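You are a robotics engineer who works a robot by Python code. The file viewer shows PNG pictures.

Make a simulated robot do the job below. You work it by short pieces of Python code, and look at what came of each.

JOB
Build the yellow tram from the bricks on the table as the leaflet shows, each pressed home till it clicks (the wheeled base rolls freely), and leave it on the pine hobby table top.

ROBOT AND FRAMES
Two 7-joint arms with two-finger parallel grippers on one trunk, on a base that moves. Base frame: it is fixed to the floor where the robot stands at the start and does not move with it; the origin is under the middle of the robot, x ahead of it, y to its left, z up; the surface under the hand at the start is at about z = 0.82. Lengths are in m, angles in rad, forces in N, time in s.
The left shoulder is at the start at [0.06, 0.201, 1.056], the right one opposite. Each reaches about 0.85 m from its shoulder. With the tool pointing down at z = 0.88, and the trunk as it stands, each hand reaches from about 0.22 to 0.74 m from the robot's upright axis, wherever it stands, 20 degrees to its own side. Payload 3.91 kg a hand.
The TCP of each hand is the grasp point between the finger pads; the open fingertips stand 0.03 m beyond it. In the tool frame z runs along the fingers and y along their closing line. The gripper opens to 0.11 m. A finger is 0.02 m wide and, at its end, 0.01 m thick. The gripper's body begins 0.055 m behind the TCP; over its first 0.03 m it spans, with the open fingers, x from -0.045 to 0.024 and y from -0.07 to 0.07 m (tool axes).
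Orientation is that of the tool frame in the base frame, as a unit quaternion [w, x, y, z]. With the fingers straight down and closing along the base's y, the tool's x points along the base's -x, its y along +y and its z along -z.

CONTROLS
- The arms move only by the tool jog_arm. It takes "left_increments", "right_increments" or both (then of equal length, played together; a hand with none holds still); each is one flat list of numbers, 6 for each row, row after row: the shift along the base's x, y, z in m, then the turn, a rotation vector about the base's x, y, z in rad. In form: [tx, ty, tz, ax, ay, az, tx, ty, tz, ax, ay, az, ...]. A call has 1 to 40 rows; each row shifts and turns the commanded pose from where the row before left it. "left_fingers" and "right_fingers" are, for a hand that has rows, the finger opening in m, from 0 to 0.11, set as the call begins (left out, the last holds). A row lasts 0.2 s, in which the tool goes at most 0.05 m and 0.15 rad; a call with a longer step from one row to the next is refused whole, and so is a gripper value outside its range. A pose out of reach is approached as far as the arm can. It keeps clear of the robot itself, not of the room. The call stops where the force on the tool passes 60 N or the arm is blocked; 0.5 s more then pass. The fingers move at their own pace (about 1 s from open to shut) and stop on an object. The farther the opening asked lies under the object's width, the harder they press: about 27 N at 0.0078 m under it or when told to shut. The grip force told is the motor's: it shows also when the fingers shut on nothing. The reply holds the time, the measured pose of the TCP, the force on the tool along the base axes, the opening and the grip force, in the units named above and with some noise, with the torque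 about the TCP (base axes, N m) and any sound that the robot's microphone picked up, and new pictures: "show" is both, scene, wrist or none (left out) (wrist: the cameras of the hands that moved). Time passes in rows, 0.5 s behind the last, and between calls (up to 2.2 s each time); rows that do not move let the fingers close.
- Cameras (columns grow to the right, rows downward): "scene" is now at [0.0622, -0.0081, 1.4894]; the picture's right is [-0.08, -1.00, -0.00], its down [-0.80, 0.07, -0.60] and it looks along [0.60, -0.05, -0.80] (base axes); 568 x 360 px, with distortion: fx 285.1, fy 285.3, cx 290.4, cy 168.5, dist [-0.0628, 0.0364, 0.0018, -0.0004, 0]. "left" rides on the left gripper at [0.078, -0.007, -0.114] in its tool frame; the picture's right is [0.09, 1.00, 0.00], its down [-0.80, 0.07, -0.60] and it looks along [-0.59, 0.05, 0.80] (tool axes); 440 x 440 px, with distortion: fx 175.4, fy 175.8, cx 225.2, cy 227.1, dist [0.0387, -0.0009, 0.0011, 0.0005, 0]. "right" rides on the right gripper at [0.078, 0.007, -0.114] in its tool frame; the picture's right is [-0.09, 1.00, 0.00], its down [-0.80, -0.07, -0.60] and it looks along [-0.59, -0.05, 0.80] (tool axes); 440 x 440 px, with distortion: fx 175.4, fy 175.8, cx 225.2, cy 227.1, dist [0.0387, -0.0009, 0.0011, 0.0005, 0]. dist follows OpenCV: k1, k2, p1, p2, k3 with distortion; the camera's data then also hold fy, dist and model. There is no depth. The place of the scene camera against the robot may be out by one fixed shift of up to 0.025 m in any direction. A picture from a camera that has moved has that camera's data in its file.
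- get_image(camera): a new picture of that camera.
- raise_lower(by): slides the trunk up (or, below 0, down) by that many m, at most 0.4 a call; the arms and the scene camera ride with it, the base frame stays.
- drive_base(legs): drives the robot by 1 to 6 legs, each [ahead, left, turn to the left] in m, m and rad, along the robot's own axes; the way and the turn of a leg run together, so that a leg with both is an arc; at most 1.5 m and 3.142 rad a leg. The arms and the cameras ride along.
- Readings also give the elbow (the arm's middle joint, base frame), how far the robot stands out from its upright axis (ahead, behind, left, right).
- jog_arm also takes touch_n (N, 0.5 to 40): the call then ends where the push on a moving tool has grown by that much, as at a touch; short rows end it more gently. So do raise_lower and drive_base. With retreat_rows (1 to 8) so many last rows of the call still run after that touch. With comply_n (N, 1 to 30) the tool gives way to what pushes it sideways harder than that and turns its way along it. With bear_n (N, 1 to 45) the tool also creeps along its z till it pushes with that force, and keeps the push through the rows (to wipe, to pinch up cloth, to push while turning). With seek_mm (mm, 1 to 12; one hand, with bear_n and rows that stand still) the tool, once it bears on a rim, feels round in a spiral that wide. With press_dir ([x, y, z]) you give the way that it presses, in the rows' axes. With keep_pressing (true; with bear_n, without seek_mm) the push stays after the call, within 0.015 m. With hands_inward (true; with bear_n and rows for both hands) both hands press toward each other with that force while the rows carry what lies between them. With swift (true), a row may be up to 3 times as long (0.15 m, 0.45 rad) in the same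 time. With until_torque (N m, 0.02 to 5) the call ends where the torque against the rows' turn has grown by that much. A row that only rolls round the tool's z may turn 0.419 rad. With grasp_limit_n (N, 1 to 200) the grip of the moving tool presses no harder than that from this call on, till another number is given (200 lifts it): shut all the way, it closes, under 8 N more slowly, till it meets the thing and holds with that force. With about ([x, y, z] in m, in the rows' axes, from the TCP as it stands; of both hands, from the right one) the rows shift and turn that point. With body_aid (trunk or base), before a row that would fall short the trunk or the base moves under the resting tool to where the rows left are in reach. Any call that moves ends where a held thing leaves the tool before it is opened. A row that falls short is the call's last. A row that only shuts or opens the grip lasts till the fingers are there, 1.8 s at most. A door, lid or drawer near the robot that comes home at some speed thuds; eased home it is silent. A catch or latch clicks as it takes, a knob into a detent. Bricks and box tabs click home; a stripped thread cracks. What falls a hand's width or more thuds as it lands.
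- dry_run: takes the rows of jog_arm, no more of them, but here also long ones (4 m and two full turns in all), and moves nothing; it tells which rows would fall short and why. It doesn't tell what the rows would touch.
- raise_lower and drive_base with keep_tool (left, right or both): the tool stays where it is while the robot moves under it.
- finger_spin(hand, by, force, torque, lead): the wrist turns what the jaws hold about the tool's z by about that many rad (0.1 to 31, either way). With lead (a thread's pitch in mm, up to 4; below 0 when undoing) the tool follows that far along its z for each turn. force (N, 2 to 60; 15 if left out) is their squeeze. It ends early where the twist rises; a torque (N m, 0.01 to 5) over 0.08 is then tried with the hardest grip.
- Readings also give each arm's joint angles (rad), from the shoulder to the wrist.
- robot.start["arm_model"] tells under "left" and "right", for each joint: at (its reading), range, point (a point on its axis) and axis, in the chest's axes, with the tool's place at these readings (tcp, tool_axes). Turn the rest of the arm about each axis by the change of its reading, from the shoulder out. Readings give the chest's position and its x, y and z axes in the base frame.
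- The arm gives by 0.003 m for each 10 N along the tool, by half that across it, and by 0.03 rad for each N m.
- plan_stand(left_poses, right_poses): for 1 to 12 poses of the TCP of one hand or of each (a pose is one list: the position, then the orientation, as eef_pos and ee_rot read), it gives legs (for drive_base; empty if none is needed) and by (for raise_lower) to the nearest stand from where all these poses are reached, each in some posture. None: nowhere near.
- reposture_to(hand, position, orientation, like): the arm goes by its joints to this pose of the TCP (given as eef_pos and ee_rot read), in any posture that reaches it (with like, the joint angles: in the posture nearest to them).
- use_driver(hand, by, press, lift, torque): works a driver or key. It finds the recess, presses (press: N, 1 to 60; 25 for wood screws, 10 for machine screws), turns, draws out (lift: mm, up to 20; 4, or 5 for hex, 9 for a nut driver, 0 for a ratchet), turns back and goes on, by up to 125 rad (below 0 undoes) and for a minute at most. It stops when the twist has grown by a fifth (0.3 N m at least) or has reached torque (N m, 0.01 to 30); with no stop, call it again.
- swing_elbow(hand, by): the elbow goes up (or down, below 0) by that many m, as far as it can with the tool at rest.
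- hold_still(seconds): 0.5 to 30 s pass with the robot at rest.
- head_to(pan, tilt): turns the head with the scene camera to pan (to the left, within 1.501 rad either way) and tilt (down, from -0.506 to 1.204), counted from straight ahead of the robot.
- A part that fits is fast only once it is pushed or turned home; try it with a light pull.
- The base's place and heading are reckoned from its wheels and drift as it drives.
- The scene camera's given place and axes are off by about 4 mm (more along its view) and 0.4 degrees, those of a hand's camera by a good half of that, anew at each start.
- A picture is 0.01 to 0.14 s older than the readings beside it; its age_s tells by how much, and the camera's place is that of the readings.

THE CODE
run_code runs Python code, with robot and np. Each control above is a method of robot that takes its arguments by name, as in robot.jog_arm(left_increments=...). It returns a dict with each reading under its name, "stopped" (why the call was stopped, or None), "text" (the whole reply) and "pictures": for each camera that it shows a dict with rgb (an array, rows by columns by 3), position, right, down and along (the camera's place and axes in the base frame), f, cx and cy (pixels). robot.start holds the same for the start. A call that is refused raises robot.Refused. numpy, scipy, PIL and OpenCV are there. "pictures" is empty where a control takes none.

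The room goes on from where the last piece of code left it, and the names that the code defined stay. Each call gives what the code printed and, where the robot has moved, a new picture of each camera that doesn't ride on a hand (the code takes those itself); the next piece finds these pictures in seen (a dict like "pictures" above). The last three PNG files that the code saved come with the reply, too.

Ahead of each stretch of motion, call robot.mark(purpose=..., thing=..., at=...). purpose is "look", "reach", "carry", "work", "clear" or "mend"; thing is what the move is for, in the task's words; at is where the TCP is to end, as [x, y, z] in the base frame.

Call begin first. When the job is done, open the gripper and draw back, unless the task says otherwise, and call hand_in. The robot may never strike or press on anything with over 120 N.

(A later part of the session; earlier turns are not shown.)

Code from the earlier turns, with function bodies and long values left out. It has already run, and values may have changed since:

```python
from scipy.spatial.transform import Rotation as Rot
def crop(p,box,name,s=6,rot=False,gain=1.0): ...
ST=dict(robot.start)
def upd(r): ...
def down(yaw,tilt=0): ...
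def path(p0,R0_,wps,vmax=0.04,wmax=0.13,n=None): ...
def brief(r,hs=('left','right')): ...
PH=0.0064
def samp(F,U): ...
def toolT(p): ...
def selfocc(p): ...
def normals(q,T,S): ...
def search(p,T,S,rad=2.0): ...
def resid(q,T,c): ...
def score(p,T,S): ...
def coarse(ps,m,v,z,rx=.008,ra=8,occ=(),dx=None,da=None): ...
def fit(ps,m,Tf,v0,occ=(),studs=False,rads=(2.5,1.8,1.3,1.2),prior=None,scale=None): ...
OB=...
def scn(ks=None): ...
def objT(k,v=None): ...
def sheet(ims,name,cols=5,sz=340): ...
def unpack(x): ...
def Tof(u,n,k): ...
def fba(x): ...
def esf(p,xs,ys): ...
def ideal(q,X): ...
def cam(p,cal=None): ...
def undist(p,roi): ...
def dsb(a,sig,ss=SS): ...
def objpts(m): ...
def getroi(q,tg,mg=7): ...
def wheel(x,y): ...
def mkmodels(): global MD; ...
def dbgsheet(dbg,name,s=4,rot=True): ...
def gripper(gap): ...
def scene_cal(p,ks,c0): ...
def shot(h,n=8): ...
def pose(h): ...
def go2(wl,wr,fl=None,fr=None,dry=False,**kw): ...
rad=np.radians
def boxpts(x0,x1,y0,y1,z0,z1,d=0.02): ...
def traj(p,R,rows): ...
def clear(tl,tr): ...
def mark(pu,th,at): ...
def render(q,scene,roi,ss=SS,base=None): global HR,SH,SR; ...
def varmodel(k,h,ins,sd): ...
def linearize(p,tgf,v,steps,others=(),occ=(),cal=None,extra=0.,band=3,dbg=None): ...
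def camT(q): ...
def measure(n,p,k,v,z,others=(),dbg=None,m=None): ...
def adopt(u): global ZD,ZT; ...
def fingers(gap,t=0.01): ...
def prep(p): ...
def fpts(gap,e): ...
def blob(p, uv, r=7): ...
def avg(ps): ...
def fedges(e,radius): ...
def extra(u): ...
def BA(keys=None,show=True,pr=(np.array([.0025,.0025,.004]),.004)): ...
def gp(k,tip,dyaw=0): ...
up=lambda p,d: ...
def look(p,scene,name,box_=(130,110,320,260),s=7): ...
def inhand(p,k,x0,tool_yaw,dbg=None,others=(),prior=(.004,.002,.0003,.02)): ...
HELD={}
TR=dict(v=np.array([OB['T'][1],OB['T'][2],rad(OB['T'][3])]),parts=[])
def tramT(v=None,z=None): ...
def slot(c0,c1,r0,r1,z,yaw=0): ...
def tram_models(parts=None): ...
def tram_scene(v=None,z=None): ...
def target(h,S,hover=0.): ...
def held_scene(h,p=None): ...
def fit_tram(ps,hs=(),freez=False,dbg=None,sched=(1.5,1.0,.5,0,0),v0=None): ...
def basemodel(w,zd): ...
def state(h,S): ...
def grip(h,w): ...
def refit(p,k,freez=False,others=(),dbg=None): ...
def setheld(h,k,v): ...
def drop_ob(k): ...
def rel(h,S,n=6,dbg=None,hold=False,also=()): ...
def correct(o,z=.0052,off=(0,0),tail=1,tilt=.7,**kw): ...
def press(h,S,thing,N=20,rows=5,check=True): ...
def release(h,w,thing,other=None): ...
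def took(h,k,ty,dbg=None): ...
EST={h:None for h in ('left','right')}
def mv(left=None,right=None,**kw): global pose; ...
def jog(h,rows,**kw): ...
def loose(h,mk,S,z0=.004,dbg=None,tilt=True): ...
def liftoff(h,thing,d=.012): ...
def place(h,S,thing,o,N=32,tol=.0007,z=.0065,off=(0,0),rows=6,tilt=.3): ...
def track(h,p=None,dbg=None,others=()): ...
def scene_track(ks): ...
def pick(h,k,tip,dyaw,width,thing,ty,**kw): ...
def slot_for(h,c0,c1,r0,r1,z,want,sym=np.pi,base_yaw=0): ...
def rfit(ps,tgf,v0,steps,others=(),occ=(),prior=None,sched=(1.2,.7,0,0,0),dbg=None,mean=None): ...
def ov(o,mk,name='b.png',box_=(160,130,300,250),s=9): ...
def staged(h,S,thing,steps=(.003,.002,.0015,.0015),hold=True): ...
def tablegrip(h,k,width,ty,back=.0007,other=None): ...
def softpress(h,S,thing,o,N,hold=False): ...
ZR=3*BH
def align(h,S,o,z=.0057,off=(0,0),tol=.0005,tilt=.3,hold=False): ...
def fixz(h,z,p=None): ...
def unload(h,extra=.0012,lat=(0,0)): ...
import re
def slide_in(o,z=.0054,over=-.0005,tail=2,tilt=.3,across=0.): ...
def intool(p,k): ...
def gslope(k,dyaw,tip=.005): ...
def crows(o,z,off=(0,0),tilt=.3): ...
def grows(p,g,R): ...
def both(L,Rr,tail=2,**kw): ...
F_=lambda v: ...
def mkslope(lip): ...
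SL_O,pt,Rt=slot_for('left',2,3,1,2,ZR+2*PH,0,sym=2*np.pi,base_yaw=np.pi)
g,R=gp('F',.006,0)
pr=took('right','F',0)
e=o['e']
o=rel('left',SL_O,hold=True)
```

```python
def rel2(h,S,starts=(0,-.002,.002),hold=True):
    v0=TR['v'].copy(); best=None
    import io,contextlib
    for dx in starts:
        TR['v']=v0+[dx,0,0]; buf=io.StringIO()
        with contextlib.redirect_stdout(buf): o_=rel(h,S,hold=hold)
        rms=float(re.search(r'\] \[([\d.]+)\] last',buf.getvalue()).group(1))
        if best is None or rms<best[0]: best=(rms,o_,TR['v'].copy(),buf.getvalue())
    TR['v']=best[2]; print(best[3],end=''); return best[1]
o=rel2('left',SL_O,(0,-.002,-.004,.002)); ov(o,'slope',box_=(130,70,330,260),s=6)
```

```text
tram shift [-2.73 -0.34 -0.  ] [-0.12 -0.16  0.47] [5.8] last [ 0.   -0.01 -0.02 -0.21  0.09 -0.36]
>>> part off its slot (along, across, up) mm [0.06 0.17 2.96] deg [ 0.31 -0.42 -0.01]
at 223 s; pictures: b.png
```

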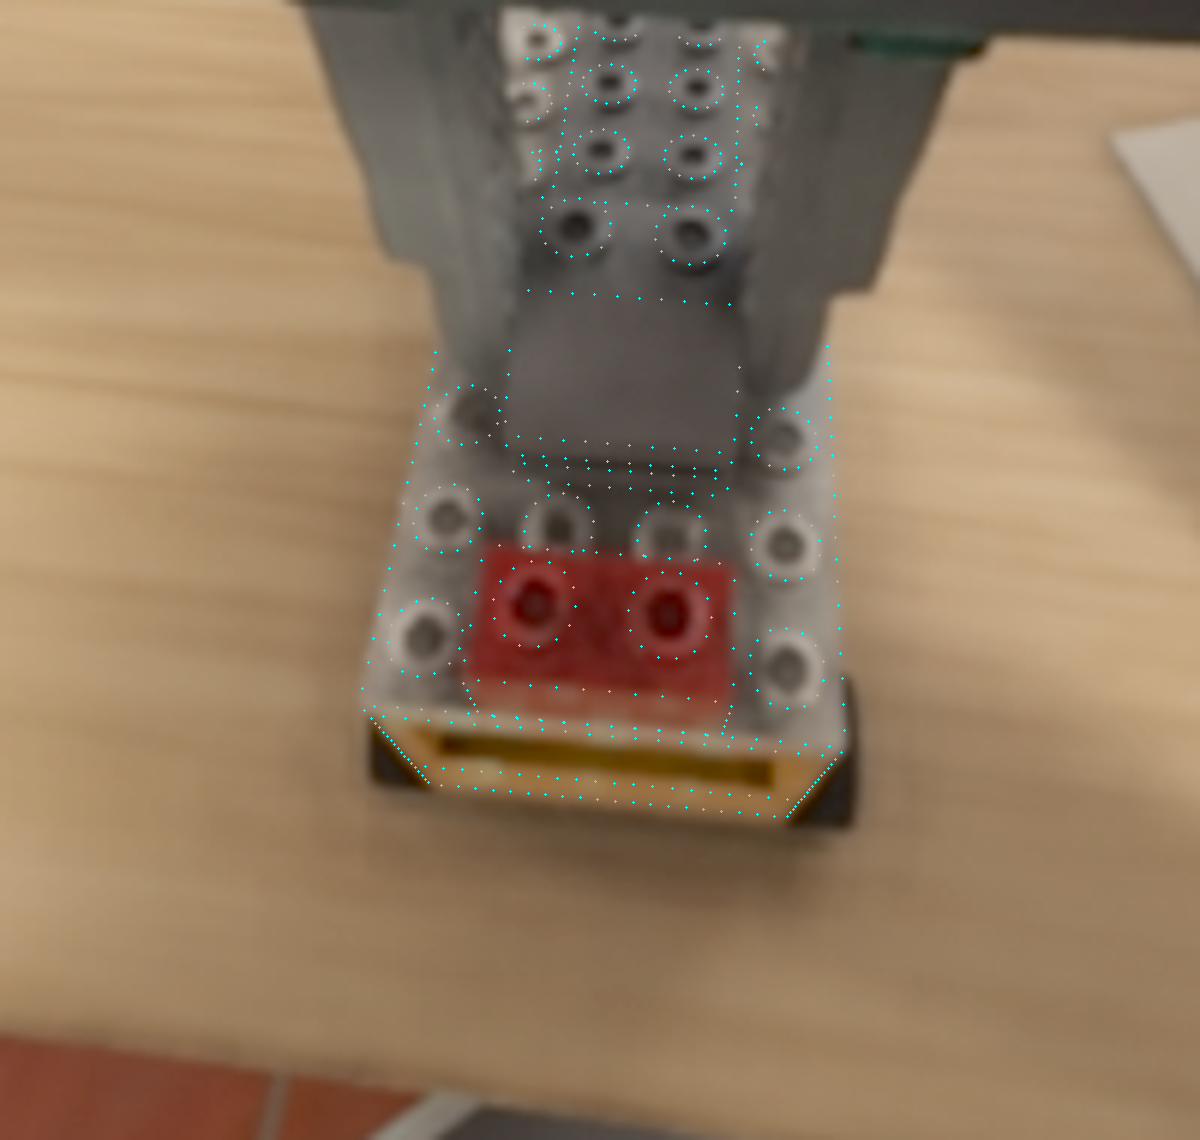

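```python
mark('work','grey slope',target('left',SL_O)[0])
r=jog('left',[[0]*6]*5,bear_n=20); o=rel2('left',SL_O,(0,.002)); ov(o,'slope',box_=(130,70,330,260),s=6)
```

```text
t 223.7 stopped: None
  left [0.4609, -0.226, 0.9549] rpy [ 0.3 -0.2  0.8] F [0.2, 3.6, 20.5] T [0.09, 0.09, 0.06] gap 0.0308 gf 27.5
  | left joints allow a turn about the tool's z of: [4.189, -3.316]
  | heard: click
   shift [ 4.21 -0.27 -3.84]
tram shift [ 2.91 -0.09 -0.39] [-0.08 -0.07  0.15] [5.5] last [ 0.04 -0.01 -0.06  0.09 -0.25 -0.75]
>>> part off its slot (along, across, up) mm [ 0.13  0.22 -0.51] deg [ 0.26 -0.37  0.1 ]
at 224 s; pictures: scene, b.png
```

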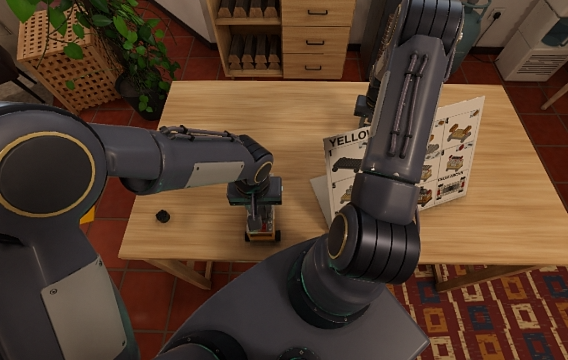

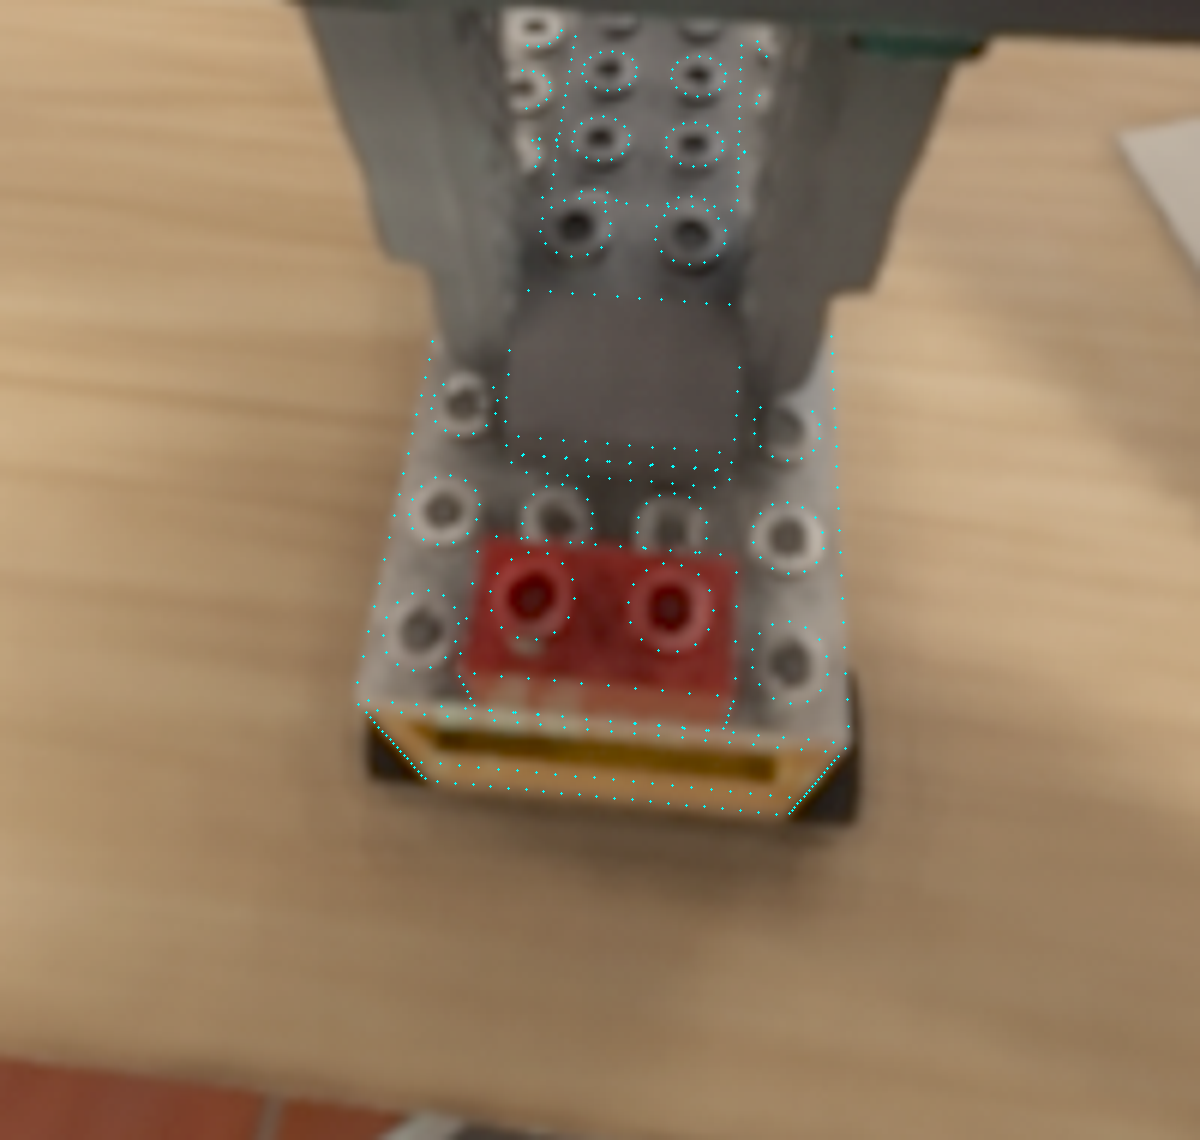

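```python
TR['parts'].append(('slope',SL_O)); HELD.pop('left')
def release2(h,w,thing,k=.00036):
    F=ST[h+'_wrist_force'][2]; mark('clear',thing,up(pose(h)[0],.05))
    r=upd(robot.jog_arm(**{h+'_increments':[0,0,float(max(F,0)*k*.6),0,0,0,0,0,float(max(F,0)*k*.4),0,0,0]+[0.]*6,h+'_fingers':float(w)})); brief(r,[h]); EST[h]=None
    assert r[h+'_finger_gap']>w-.006
release2('left',.05,'grey slope'); EST['right']=None
fixz('right',.0346)
SL_F,pt,Rt=slot_for('right',4,5,1,2,ZR+2*PH,0,sym=np.pi/2); print(pt)
OB['Q'][1:]=[.479,.056,20]
pL=pose('left')[0]; pR=pose('right')[0]
g,R=gp('Q',.006,0)
mark('carry','black 2x2 brick',pt)
kw=dict(left=[(up(pL,.034),None),((.465,-.10,.985),down(rad(8))),((.475,.03,.93),R),(up(g,.035),R)],
  right=[(up(pR,.035),None),((.815,-.47,.97),None),((.75,-.30,.995),down(rad(-5))),((.56,-.228,.995),Rt),(pt+[.014,0,.03],Rt),(pt+[.005,0,.012],Rt)],early='left',tail=2)
mv(**kw)
pl=shot('left'); crop(pl,(180,130,270,220),'a.png',s=12) if False else None
look(pl,scn('Q'),'a.png',box_=(180,130,270,220),s=12)
o=rel2('right',SL_F,(0,-.003,.003)); ov(o,'b22',box_=(130,70,330,270),s=6)
```

```text
t 224.5 stopped: None
  left [0.46, -0.2255, 0.9551] rpy [ 0.3 -0.1  0.7] F [0.0, 0.3, -0.2] T [0.02, -0.01, 0.01] gap 0.0495 gf 0.0
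  | left joints allow a turn about the tool's z of: [4.189, -3.316]
in hand F [-0.12  0.22 34.59] 1.18 sd [0.05 0.06 0.05] [4.2]
[ 0.48976113 -0.22613727  0.95649408]
rows 18 leaflet 0.055 hands 0.107 
t 228.5 stopped: None
  left [0.4784, 0.0578, 0.8892] rpy [ 0.   0.2 19.7] F [-0.5, -0.1, 0.2] T [0.0, 0.01, 0.01] gap 0.0495 gf 0.0
  right [0.4954, -0.2234, 0.9705] rpy [-0.2  0.2 -0.1] F [-0.1, 0.3, -0.1] T [-0.02, 0.02, -0.02] gap 0.0307 gf 27.3
  | left joints allow a turn about the tool's z of: [3.84, -3.84]
  | right joints allow a turn about the tool's z of: [3.316, -4.887]
    left at [0.479  0.0574 0.8885] err mm [ 0.   1.4 -1.8] [-0.17  0.15 -0.24] elbow [0.3016, 0.0604, 1.354] q [-0.255, 0.949, -0.082, 1.723, -0.499, 0.606, 0.365]
    right at [ 0.4934 -0.2231  0.9715] err mm [-1.3  3.   3. ] [-0.13  0.22  0.15] elbow [0.4389, -0.3573, 1.4513] q [-0.585, 0.511, -0.37, 2.293, -0.351, 0.485, 1.19]
    arm-leaflet 0.191
    left reads off by mm [ 0.   1.4 -1.8] deg [-0.17  0.15 -0.24]
    right reads off by mm [-1.3  3.   3. ] deg [-0.13  0.22  0.15]
tram shift [0.1  0.9  1.21] [0.13 0.08 0.1 ] [5.1] last [-0.    0.02  0.08  0.04 -0.42 -0.05]
>>> part off its slot (along, across, up) mm [ 6.45  1.95 13.82] deg [-0.2   0.12  0.02]
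at 229 s; pictures: scene, a.png, b.png
```

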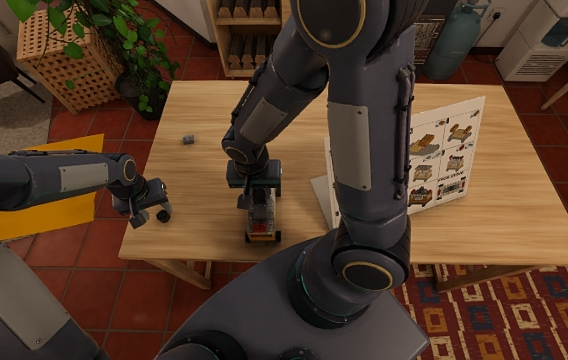

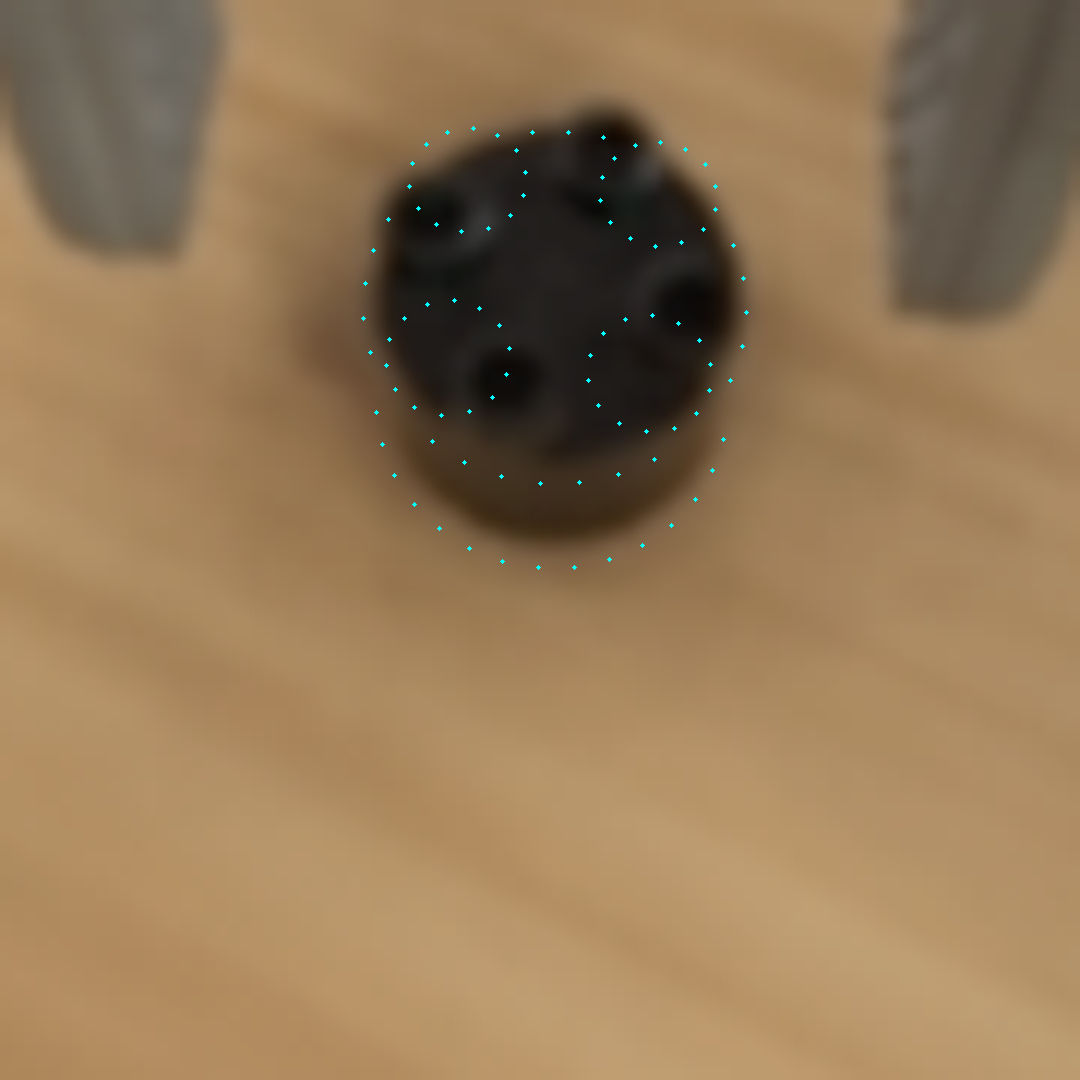

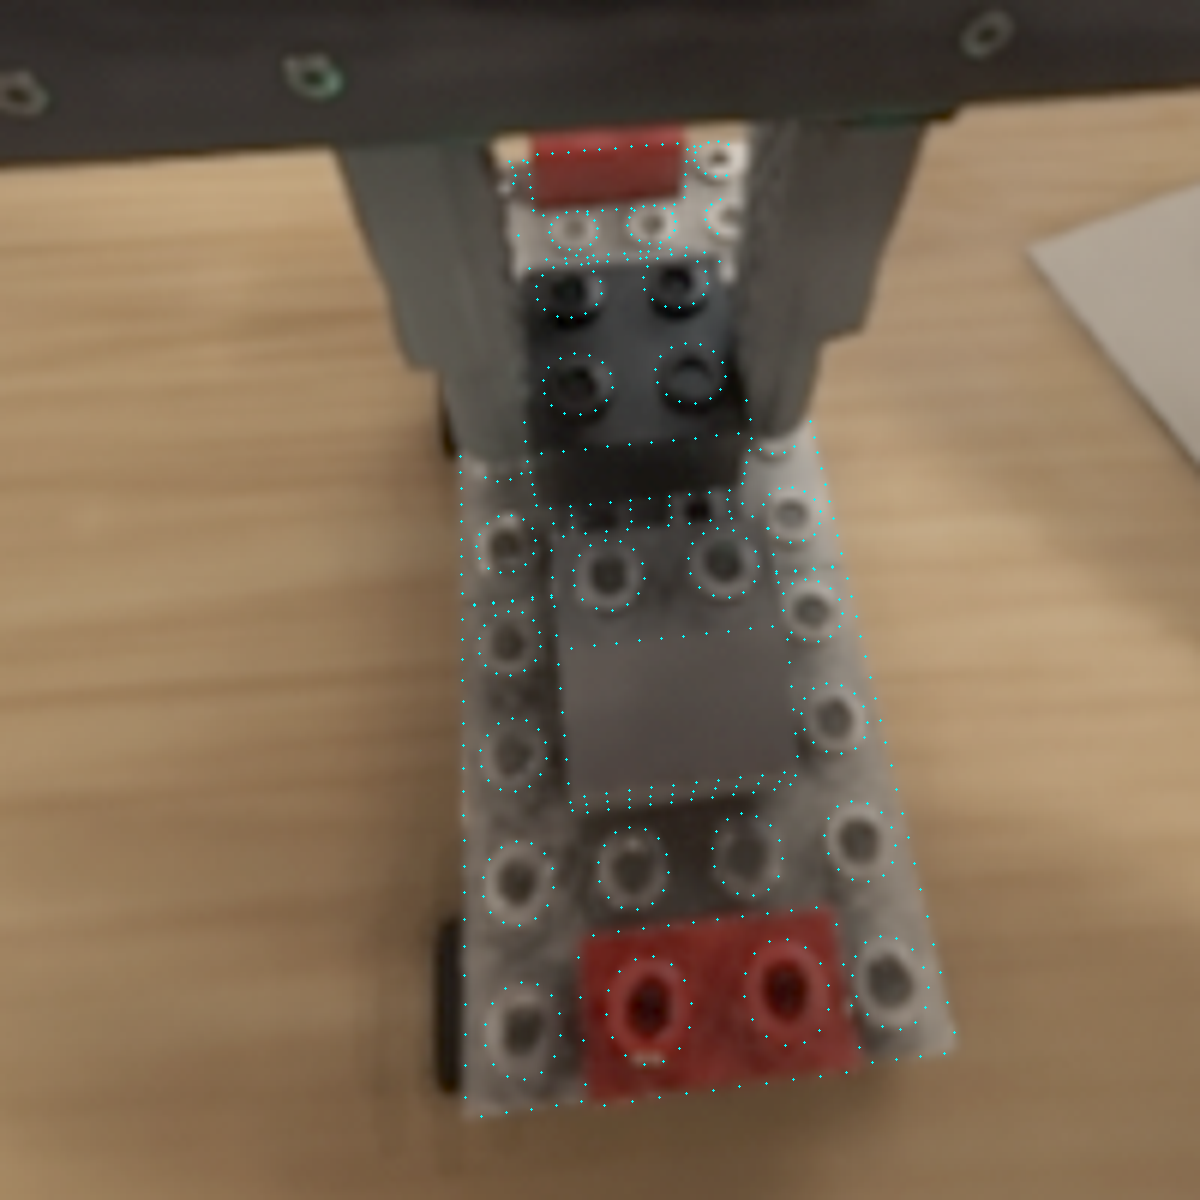

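```python
hv=HELD['right'][1]
for z0 in (.034,.0352):
    inhand(o['p'],'F',[0,0,z0],0,others=[(m_,o['W']@T_) for m_,T_ in tram_models()],prior=(.002,.001,.002,.03))
for yaw in (45,50,55):
    OB['Q'][1:]=[.4802,.0562,yaw]; refit(pl,'Q'); 
look(pl,scn('Q'),'a.png',box_=(180,150,270,230),s=12)
ov(o,'b22',box_=(180,170,270,240),s=13)
```

```text
in hand F [-0.48  0.2  35.25] 1.63 sd [0.16 0.06 0.28] [4.9]
in hand F [-0.71  0.25 35.93] 2.02 sd [0.15 0.06 0.27] [4.9]
Q [0.4801 0.0565] 48.21 [] moved [-0.1   0.28] [4.5]
Q [0.4801 0.0565] 48.41 [] moved [-0.13  0.28] [4.5]
Q [0.4801 0.0565] 48.41 [] moved [-0.15  0.27] [4.5]
at 229 s; pictures: a.png, b.png
```

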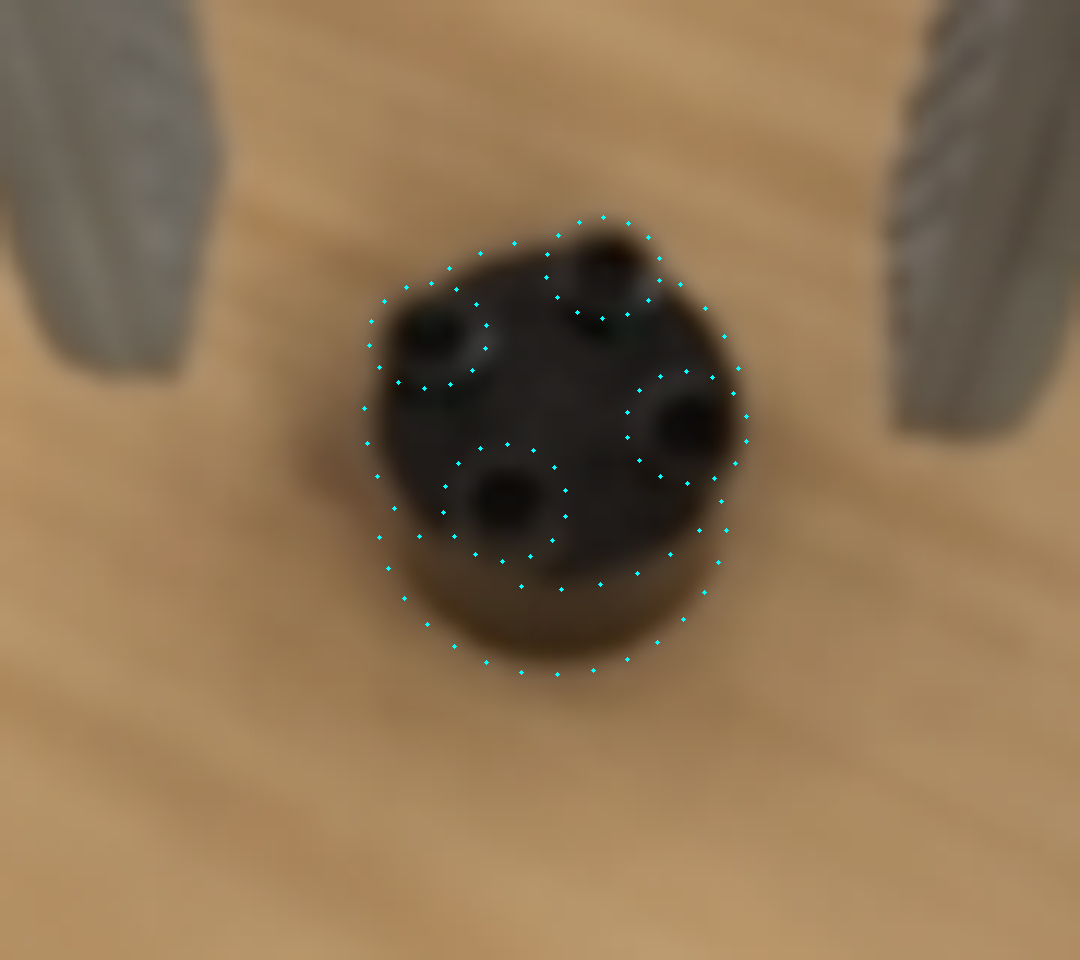

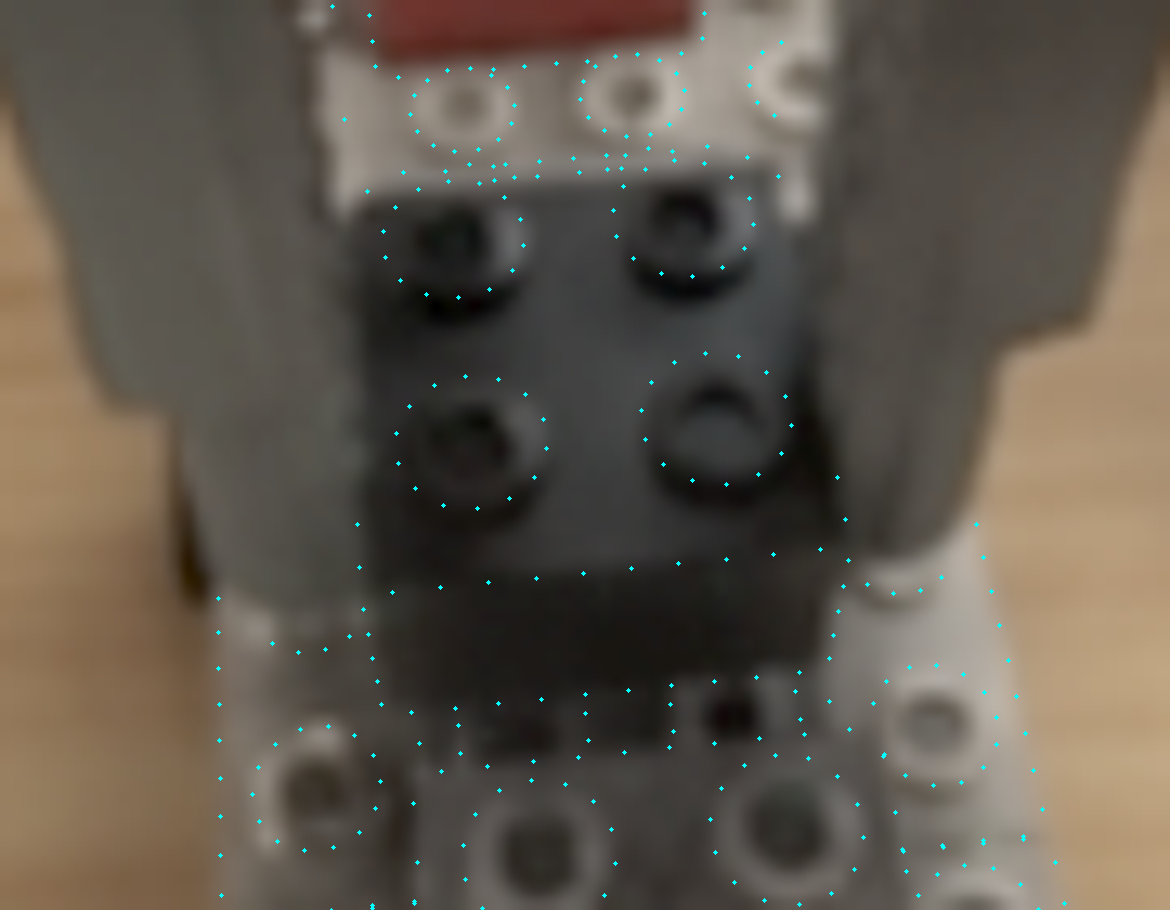

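```python
v_=np.array([-.0002,0,.0348,rad(.5)]); HELD['right']=('F',v_,F_(v_))
o=rel('right',SL_F,hold=True)
def srows(o,z=.0056,over=-.0004,tilt=.3,across=0.):
    a=-o['a']*[tilt,tilt,1]; tcp=toolT(o['p'])[:3,3]; b=o['B'][:3,3]
    d=-o['e']+o['W'][:3,:3]@[over,across,z]+np.cross(a,tcp-b)
    ax=o['W'][:3,0]; al=ax*(d@ax); rest=d-al
    return [np.r_[rest*.6+al*.35,a*.6],np.r_[rest*.4+al*.35,a*.4],np.r_[al*.2,0,0,0],np.r_[al*.1,0,0,0]]
g,R=gp('Q',.0065,0)
Tl=toolT(pl); L=path(Tl[:3,3],Rot.from_matrix(Tl[:3,:3]),[(g,R)],n=4); print(len(L))
both(list(L),srows(o),tail=2)
o=rel2('right',SL_F,(0,-.002)); ov(o,'b22',box_=(130,70,330,270),s=6)
pl=shot('left'); refit(pl,'Q'); print(np.round(intool(pl,'Q')*1e3,2)); look(pl,scn('Q'),'a.png',box_=(180,150,270,230),s=12)
```

```text
tram shift [ 0.11 -0.11  1.11] [-0.04  0.1   0.15] [5.2] last [ 0.01 -0.    0.06 -0.05 -0.44 -0.44]
>>> part off its slot (along, across, up) mm [ 6.53  1.76 13.72] deg [-0.23  0.08 -0.62]
5
t 230.0 stopped: None
  left [0.4783, 0.0584, 0.8576] rpy [ 0.   0.1 48.3] F [-0.5, 0.9, -0.3] T [0.03, 0.04, -0.02] gap 0.0495 gf 0.1
  right [0.4868, -0.2252, 0.9591] rpy [-0.1 -0.2  0.5] F [-0.3, 0.0, 0.1] T [0.03, 0.0, 0.02] gap 0.0307 gf 27.2
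  | left joints allow a turn about the tool's z of: [4.363, -3.316]
  | right joints allow a turn about the tool's z of: [3.316, -4.887]
tram shift [-0.75 -0.67  0.15] [ 0.08  0.08 -0.08] [5.3] last [-0.   -0.03  0.02 -0.2  -0.25  0.34]
>>> part off its slot (along, across, up) mm [-0.04 -0.69  4.46] deg [-0.25 -0.06 -0.16]
Q [0.4794 0.0564] 47.25 [] moved [-0.63 -0.03] [4.4]
[-0.56 -2.24 38.21]
at 230 s; pictures: scene, b.png, a.png
```

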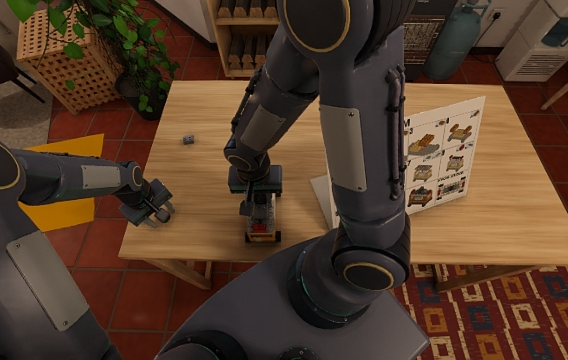

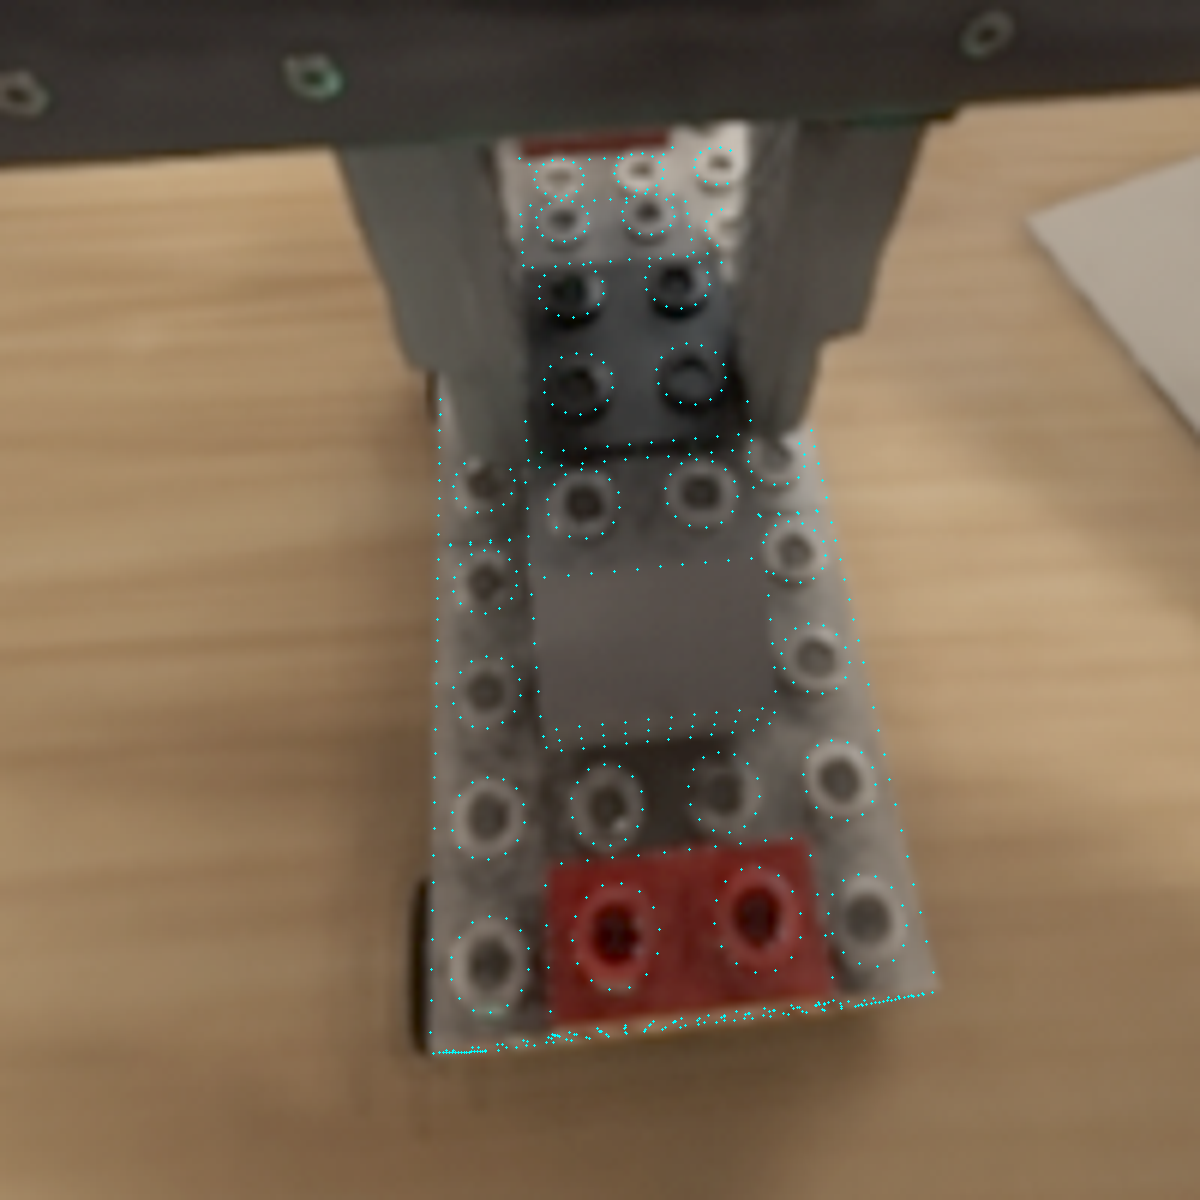

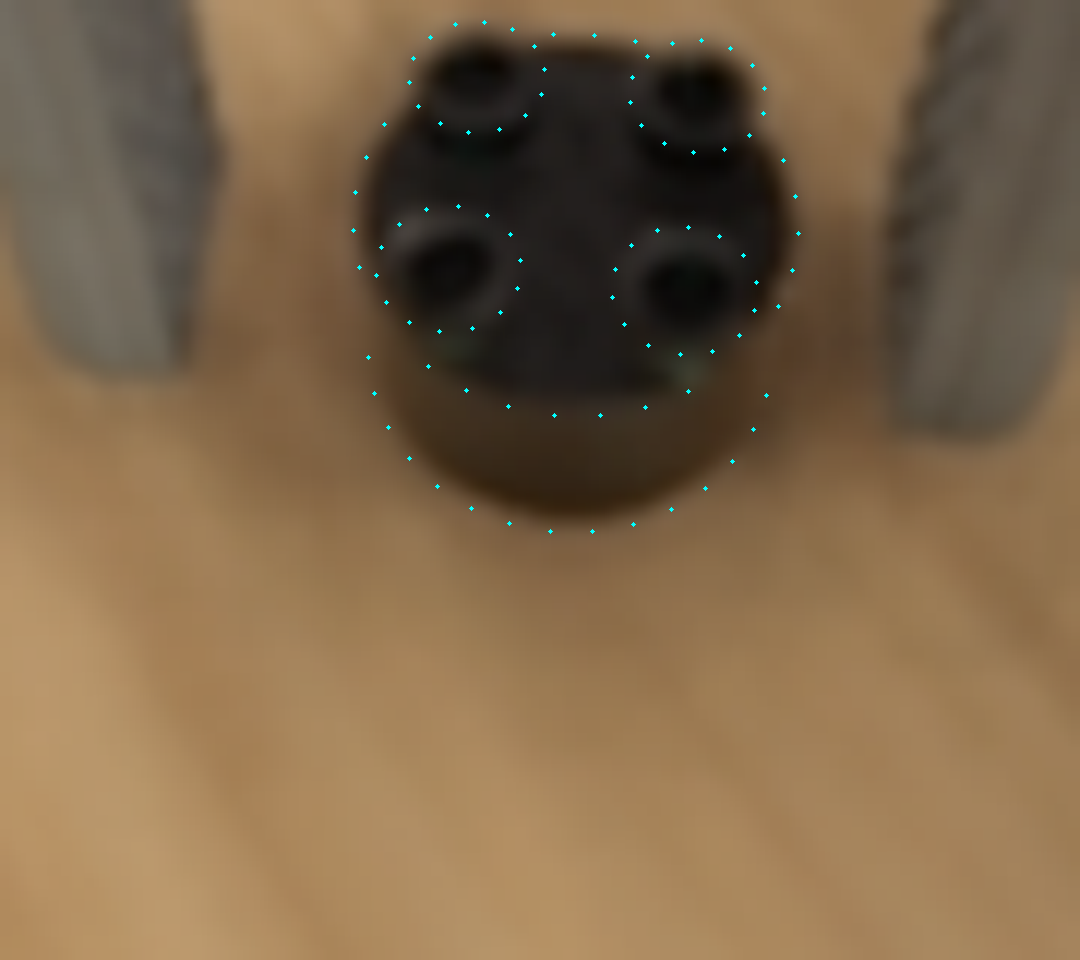

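```python
d=toolT(pl)[:3,:3]@np.array([-.0003,-.002,0])
r=both([np.r_[d,0,0,rad(-.5)]],[np.array([-.0002,.0007,.0003,0,0,0])],tail=3,left_fingers=.02)
o=rel2('right',SL_F,(0,-.002)); e=o['e']
pl=shot('left')
if -.0005<e[0]<.0005 and -.0004<e[1]<.0004:
    mark('work','black 2x2 brick',target('right',SL_F)[0])
    r=jog('right',[[0]*6]*5,bear_n=20); o=rel2('right',SL_F,(0,-.002))
ov(o,'b22',box_=(130,70,330,270),s=6)
```

```text
t 230.9 stopped: None
  left [0.4801, 0.0555, 0.8573] rpy [ 0.   0.  47.8] F [-0.2, -0.3, 0.1] T [-0.02, 0.03, -0.01] gap 0.0304 gf 26.5
  right [0.4869, -0.2252, 0.9592] rpy [-0.1 -0.2  0.5] F [0.3, -0.1, -0.1] T [-0.02, -0.04, -0.03] gap 0.0307 gf 26.9
  | left joints allow a turn about the tool's z of: [4.363, -3.316]
  | right joints allow a turn about the tool's z of: [3.316, -4.887]
tram shift [ 1.92 -0.07  0.14] [ 0.03 -0.    0.27] [5.2] last [ 0.03 -0.04  0.01 -0.65 -0.17 -0.89]
>>> part off its slot (along, across, up) mm [ 0.02 -0.7   4.46] deg [-0.17 -0.41 -0.2 ]
at 231 s; pictures: scene, b.png
```

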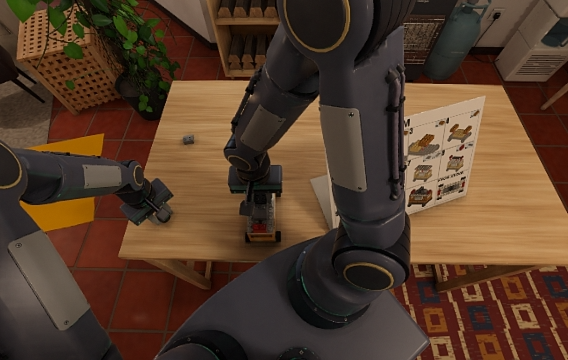

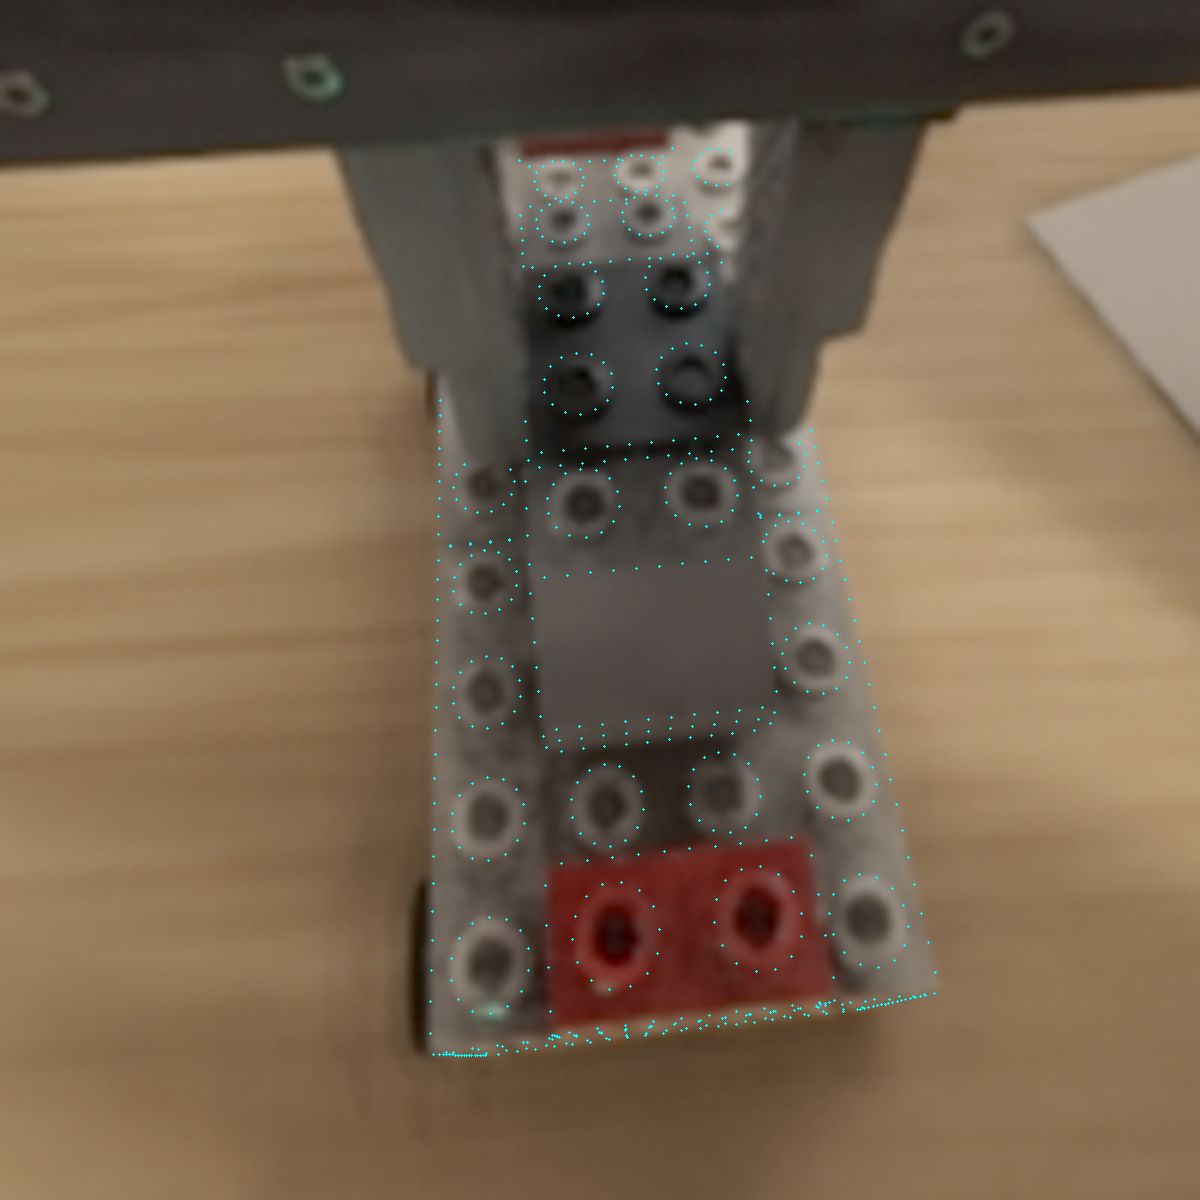

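```python
jog('right',[[-.0001,.0001,.0004,0,0,0],[0]*6])
o=rel2('right',SL_F,(0,-.002)); e=o['e']
if -.0005<e[0]<.0005 and -.0004<e[1]<.0004:
    mark('work','black 2x2 brick',target('right',SL_F)[0])
    r=jog('right',[[0]*6]*5,bear_n=20); o=rel2('right',SL_F,(0,-.002))
ov(o,'b22',box_=(130,70,330,270),s=6)
```

```text
t 231.4 stopped: None
  right [0.4869, -0.2252, 0.9592] rpy [-0.1 -0.2  0.5] F [0.1, -0.6, 0.1] T [0.01, 0.04, -0.01] gap 0.0307 gf 26.9
  | right joints allow a turn about the tool's z of: [3.316, -4.887]
   shift [0. 0. 0.]
tram shift [ 0.36 -0.06  0.21] [-0.07  0.03  0.04] [5.4] last [ 0.   -0.    0.04 -0.14 -0.33 -0.29]
>>> part off its slot (along, across, up) mm [ 0.02 -0.64  4.4 ] deg [-0.2  -0.17 -0.13]
at 231 s; pictures: scene, b.png
```

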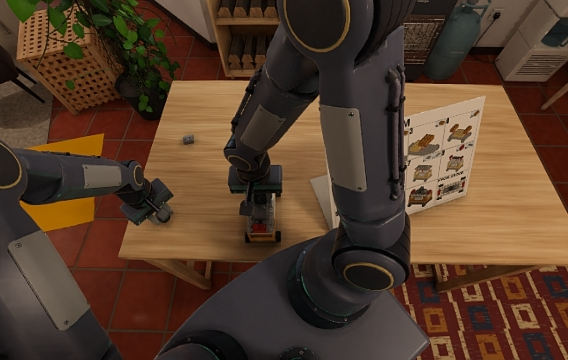

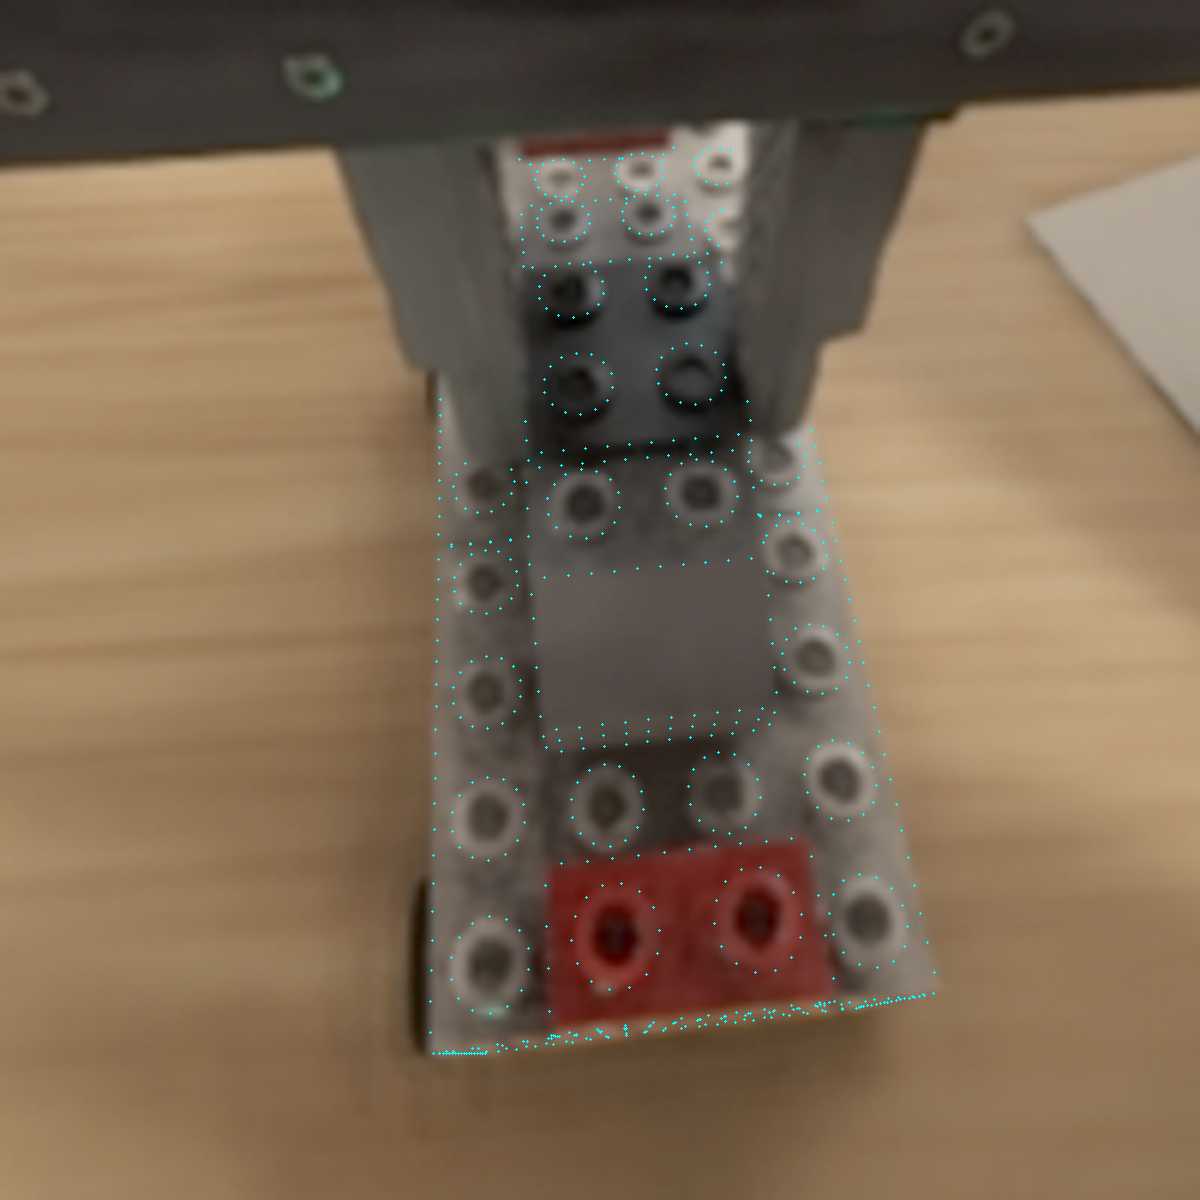

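```python
mark('work','black 2x2 brick',target('right',SL_F)[0])
jog('right',[[0]*6]*3,bear_n=2)
o=rel2('right',SL_F,(0,-.002)); e=o['e']
if -.0005<e[0]<.0005 and -.00045<e[1]<.00045:
    r=jog('right',[[0]*6]*5,bear_n=20); o=rel2('right',SL_F,(0,-.002))
ov(o,'b22',box_=(130,70,330,270),s=6)
```

```text
t 232.4 stopped: None
  right [0.4864, -0.225, 0.9591] rpy [-0.  -0.3  0.6] F [0.2, 0.9, 1.0] T [0.07, -0.01, 0.07] gap 0.0307 gf 27.1
  | right joints allow a turn about the tool's z of: [3.316, -4.887]
   shift [ 0.53  0.93 -1.05]
tram shift [0.37 0.18 0.39] [-0.03  0.    0.19] [5.3] last [ 0.01  0.02  0.06  0.22  0.05 -0.71]
>>> part off its slot (along, across, up) mm [0.3  0.1  3.16] deg [-0.09 -0.44 -0.05]
t 233.6 stopped: None
  right [0.487, -0.2252, 0.9563] rpy [ 0.2 -0.   0.6] F [-0.1, -1.0, 19.1] T [0.09, 0.07, 0.0] gap 0.0307 gf 26.4
  | right joints allow a turn about the tool's z of: [3.316, -5.061]
  | heard: click
   shift [ 1.89 -1.29 -2.34]
tram shift [ 1.93 -0.45 -0.53] [0.61 0.11 1.26] [5.9] last [ 0.01 -0.05  0.33 -0.74 -0.35 -0.5 ]
>>> part off its slot (along, across, up) mm [ 0.36 -0.59  1.75] deg [ 0.05 -1.36 -0.65]
at 234 s; pictures: scene, b.png
```

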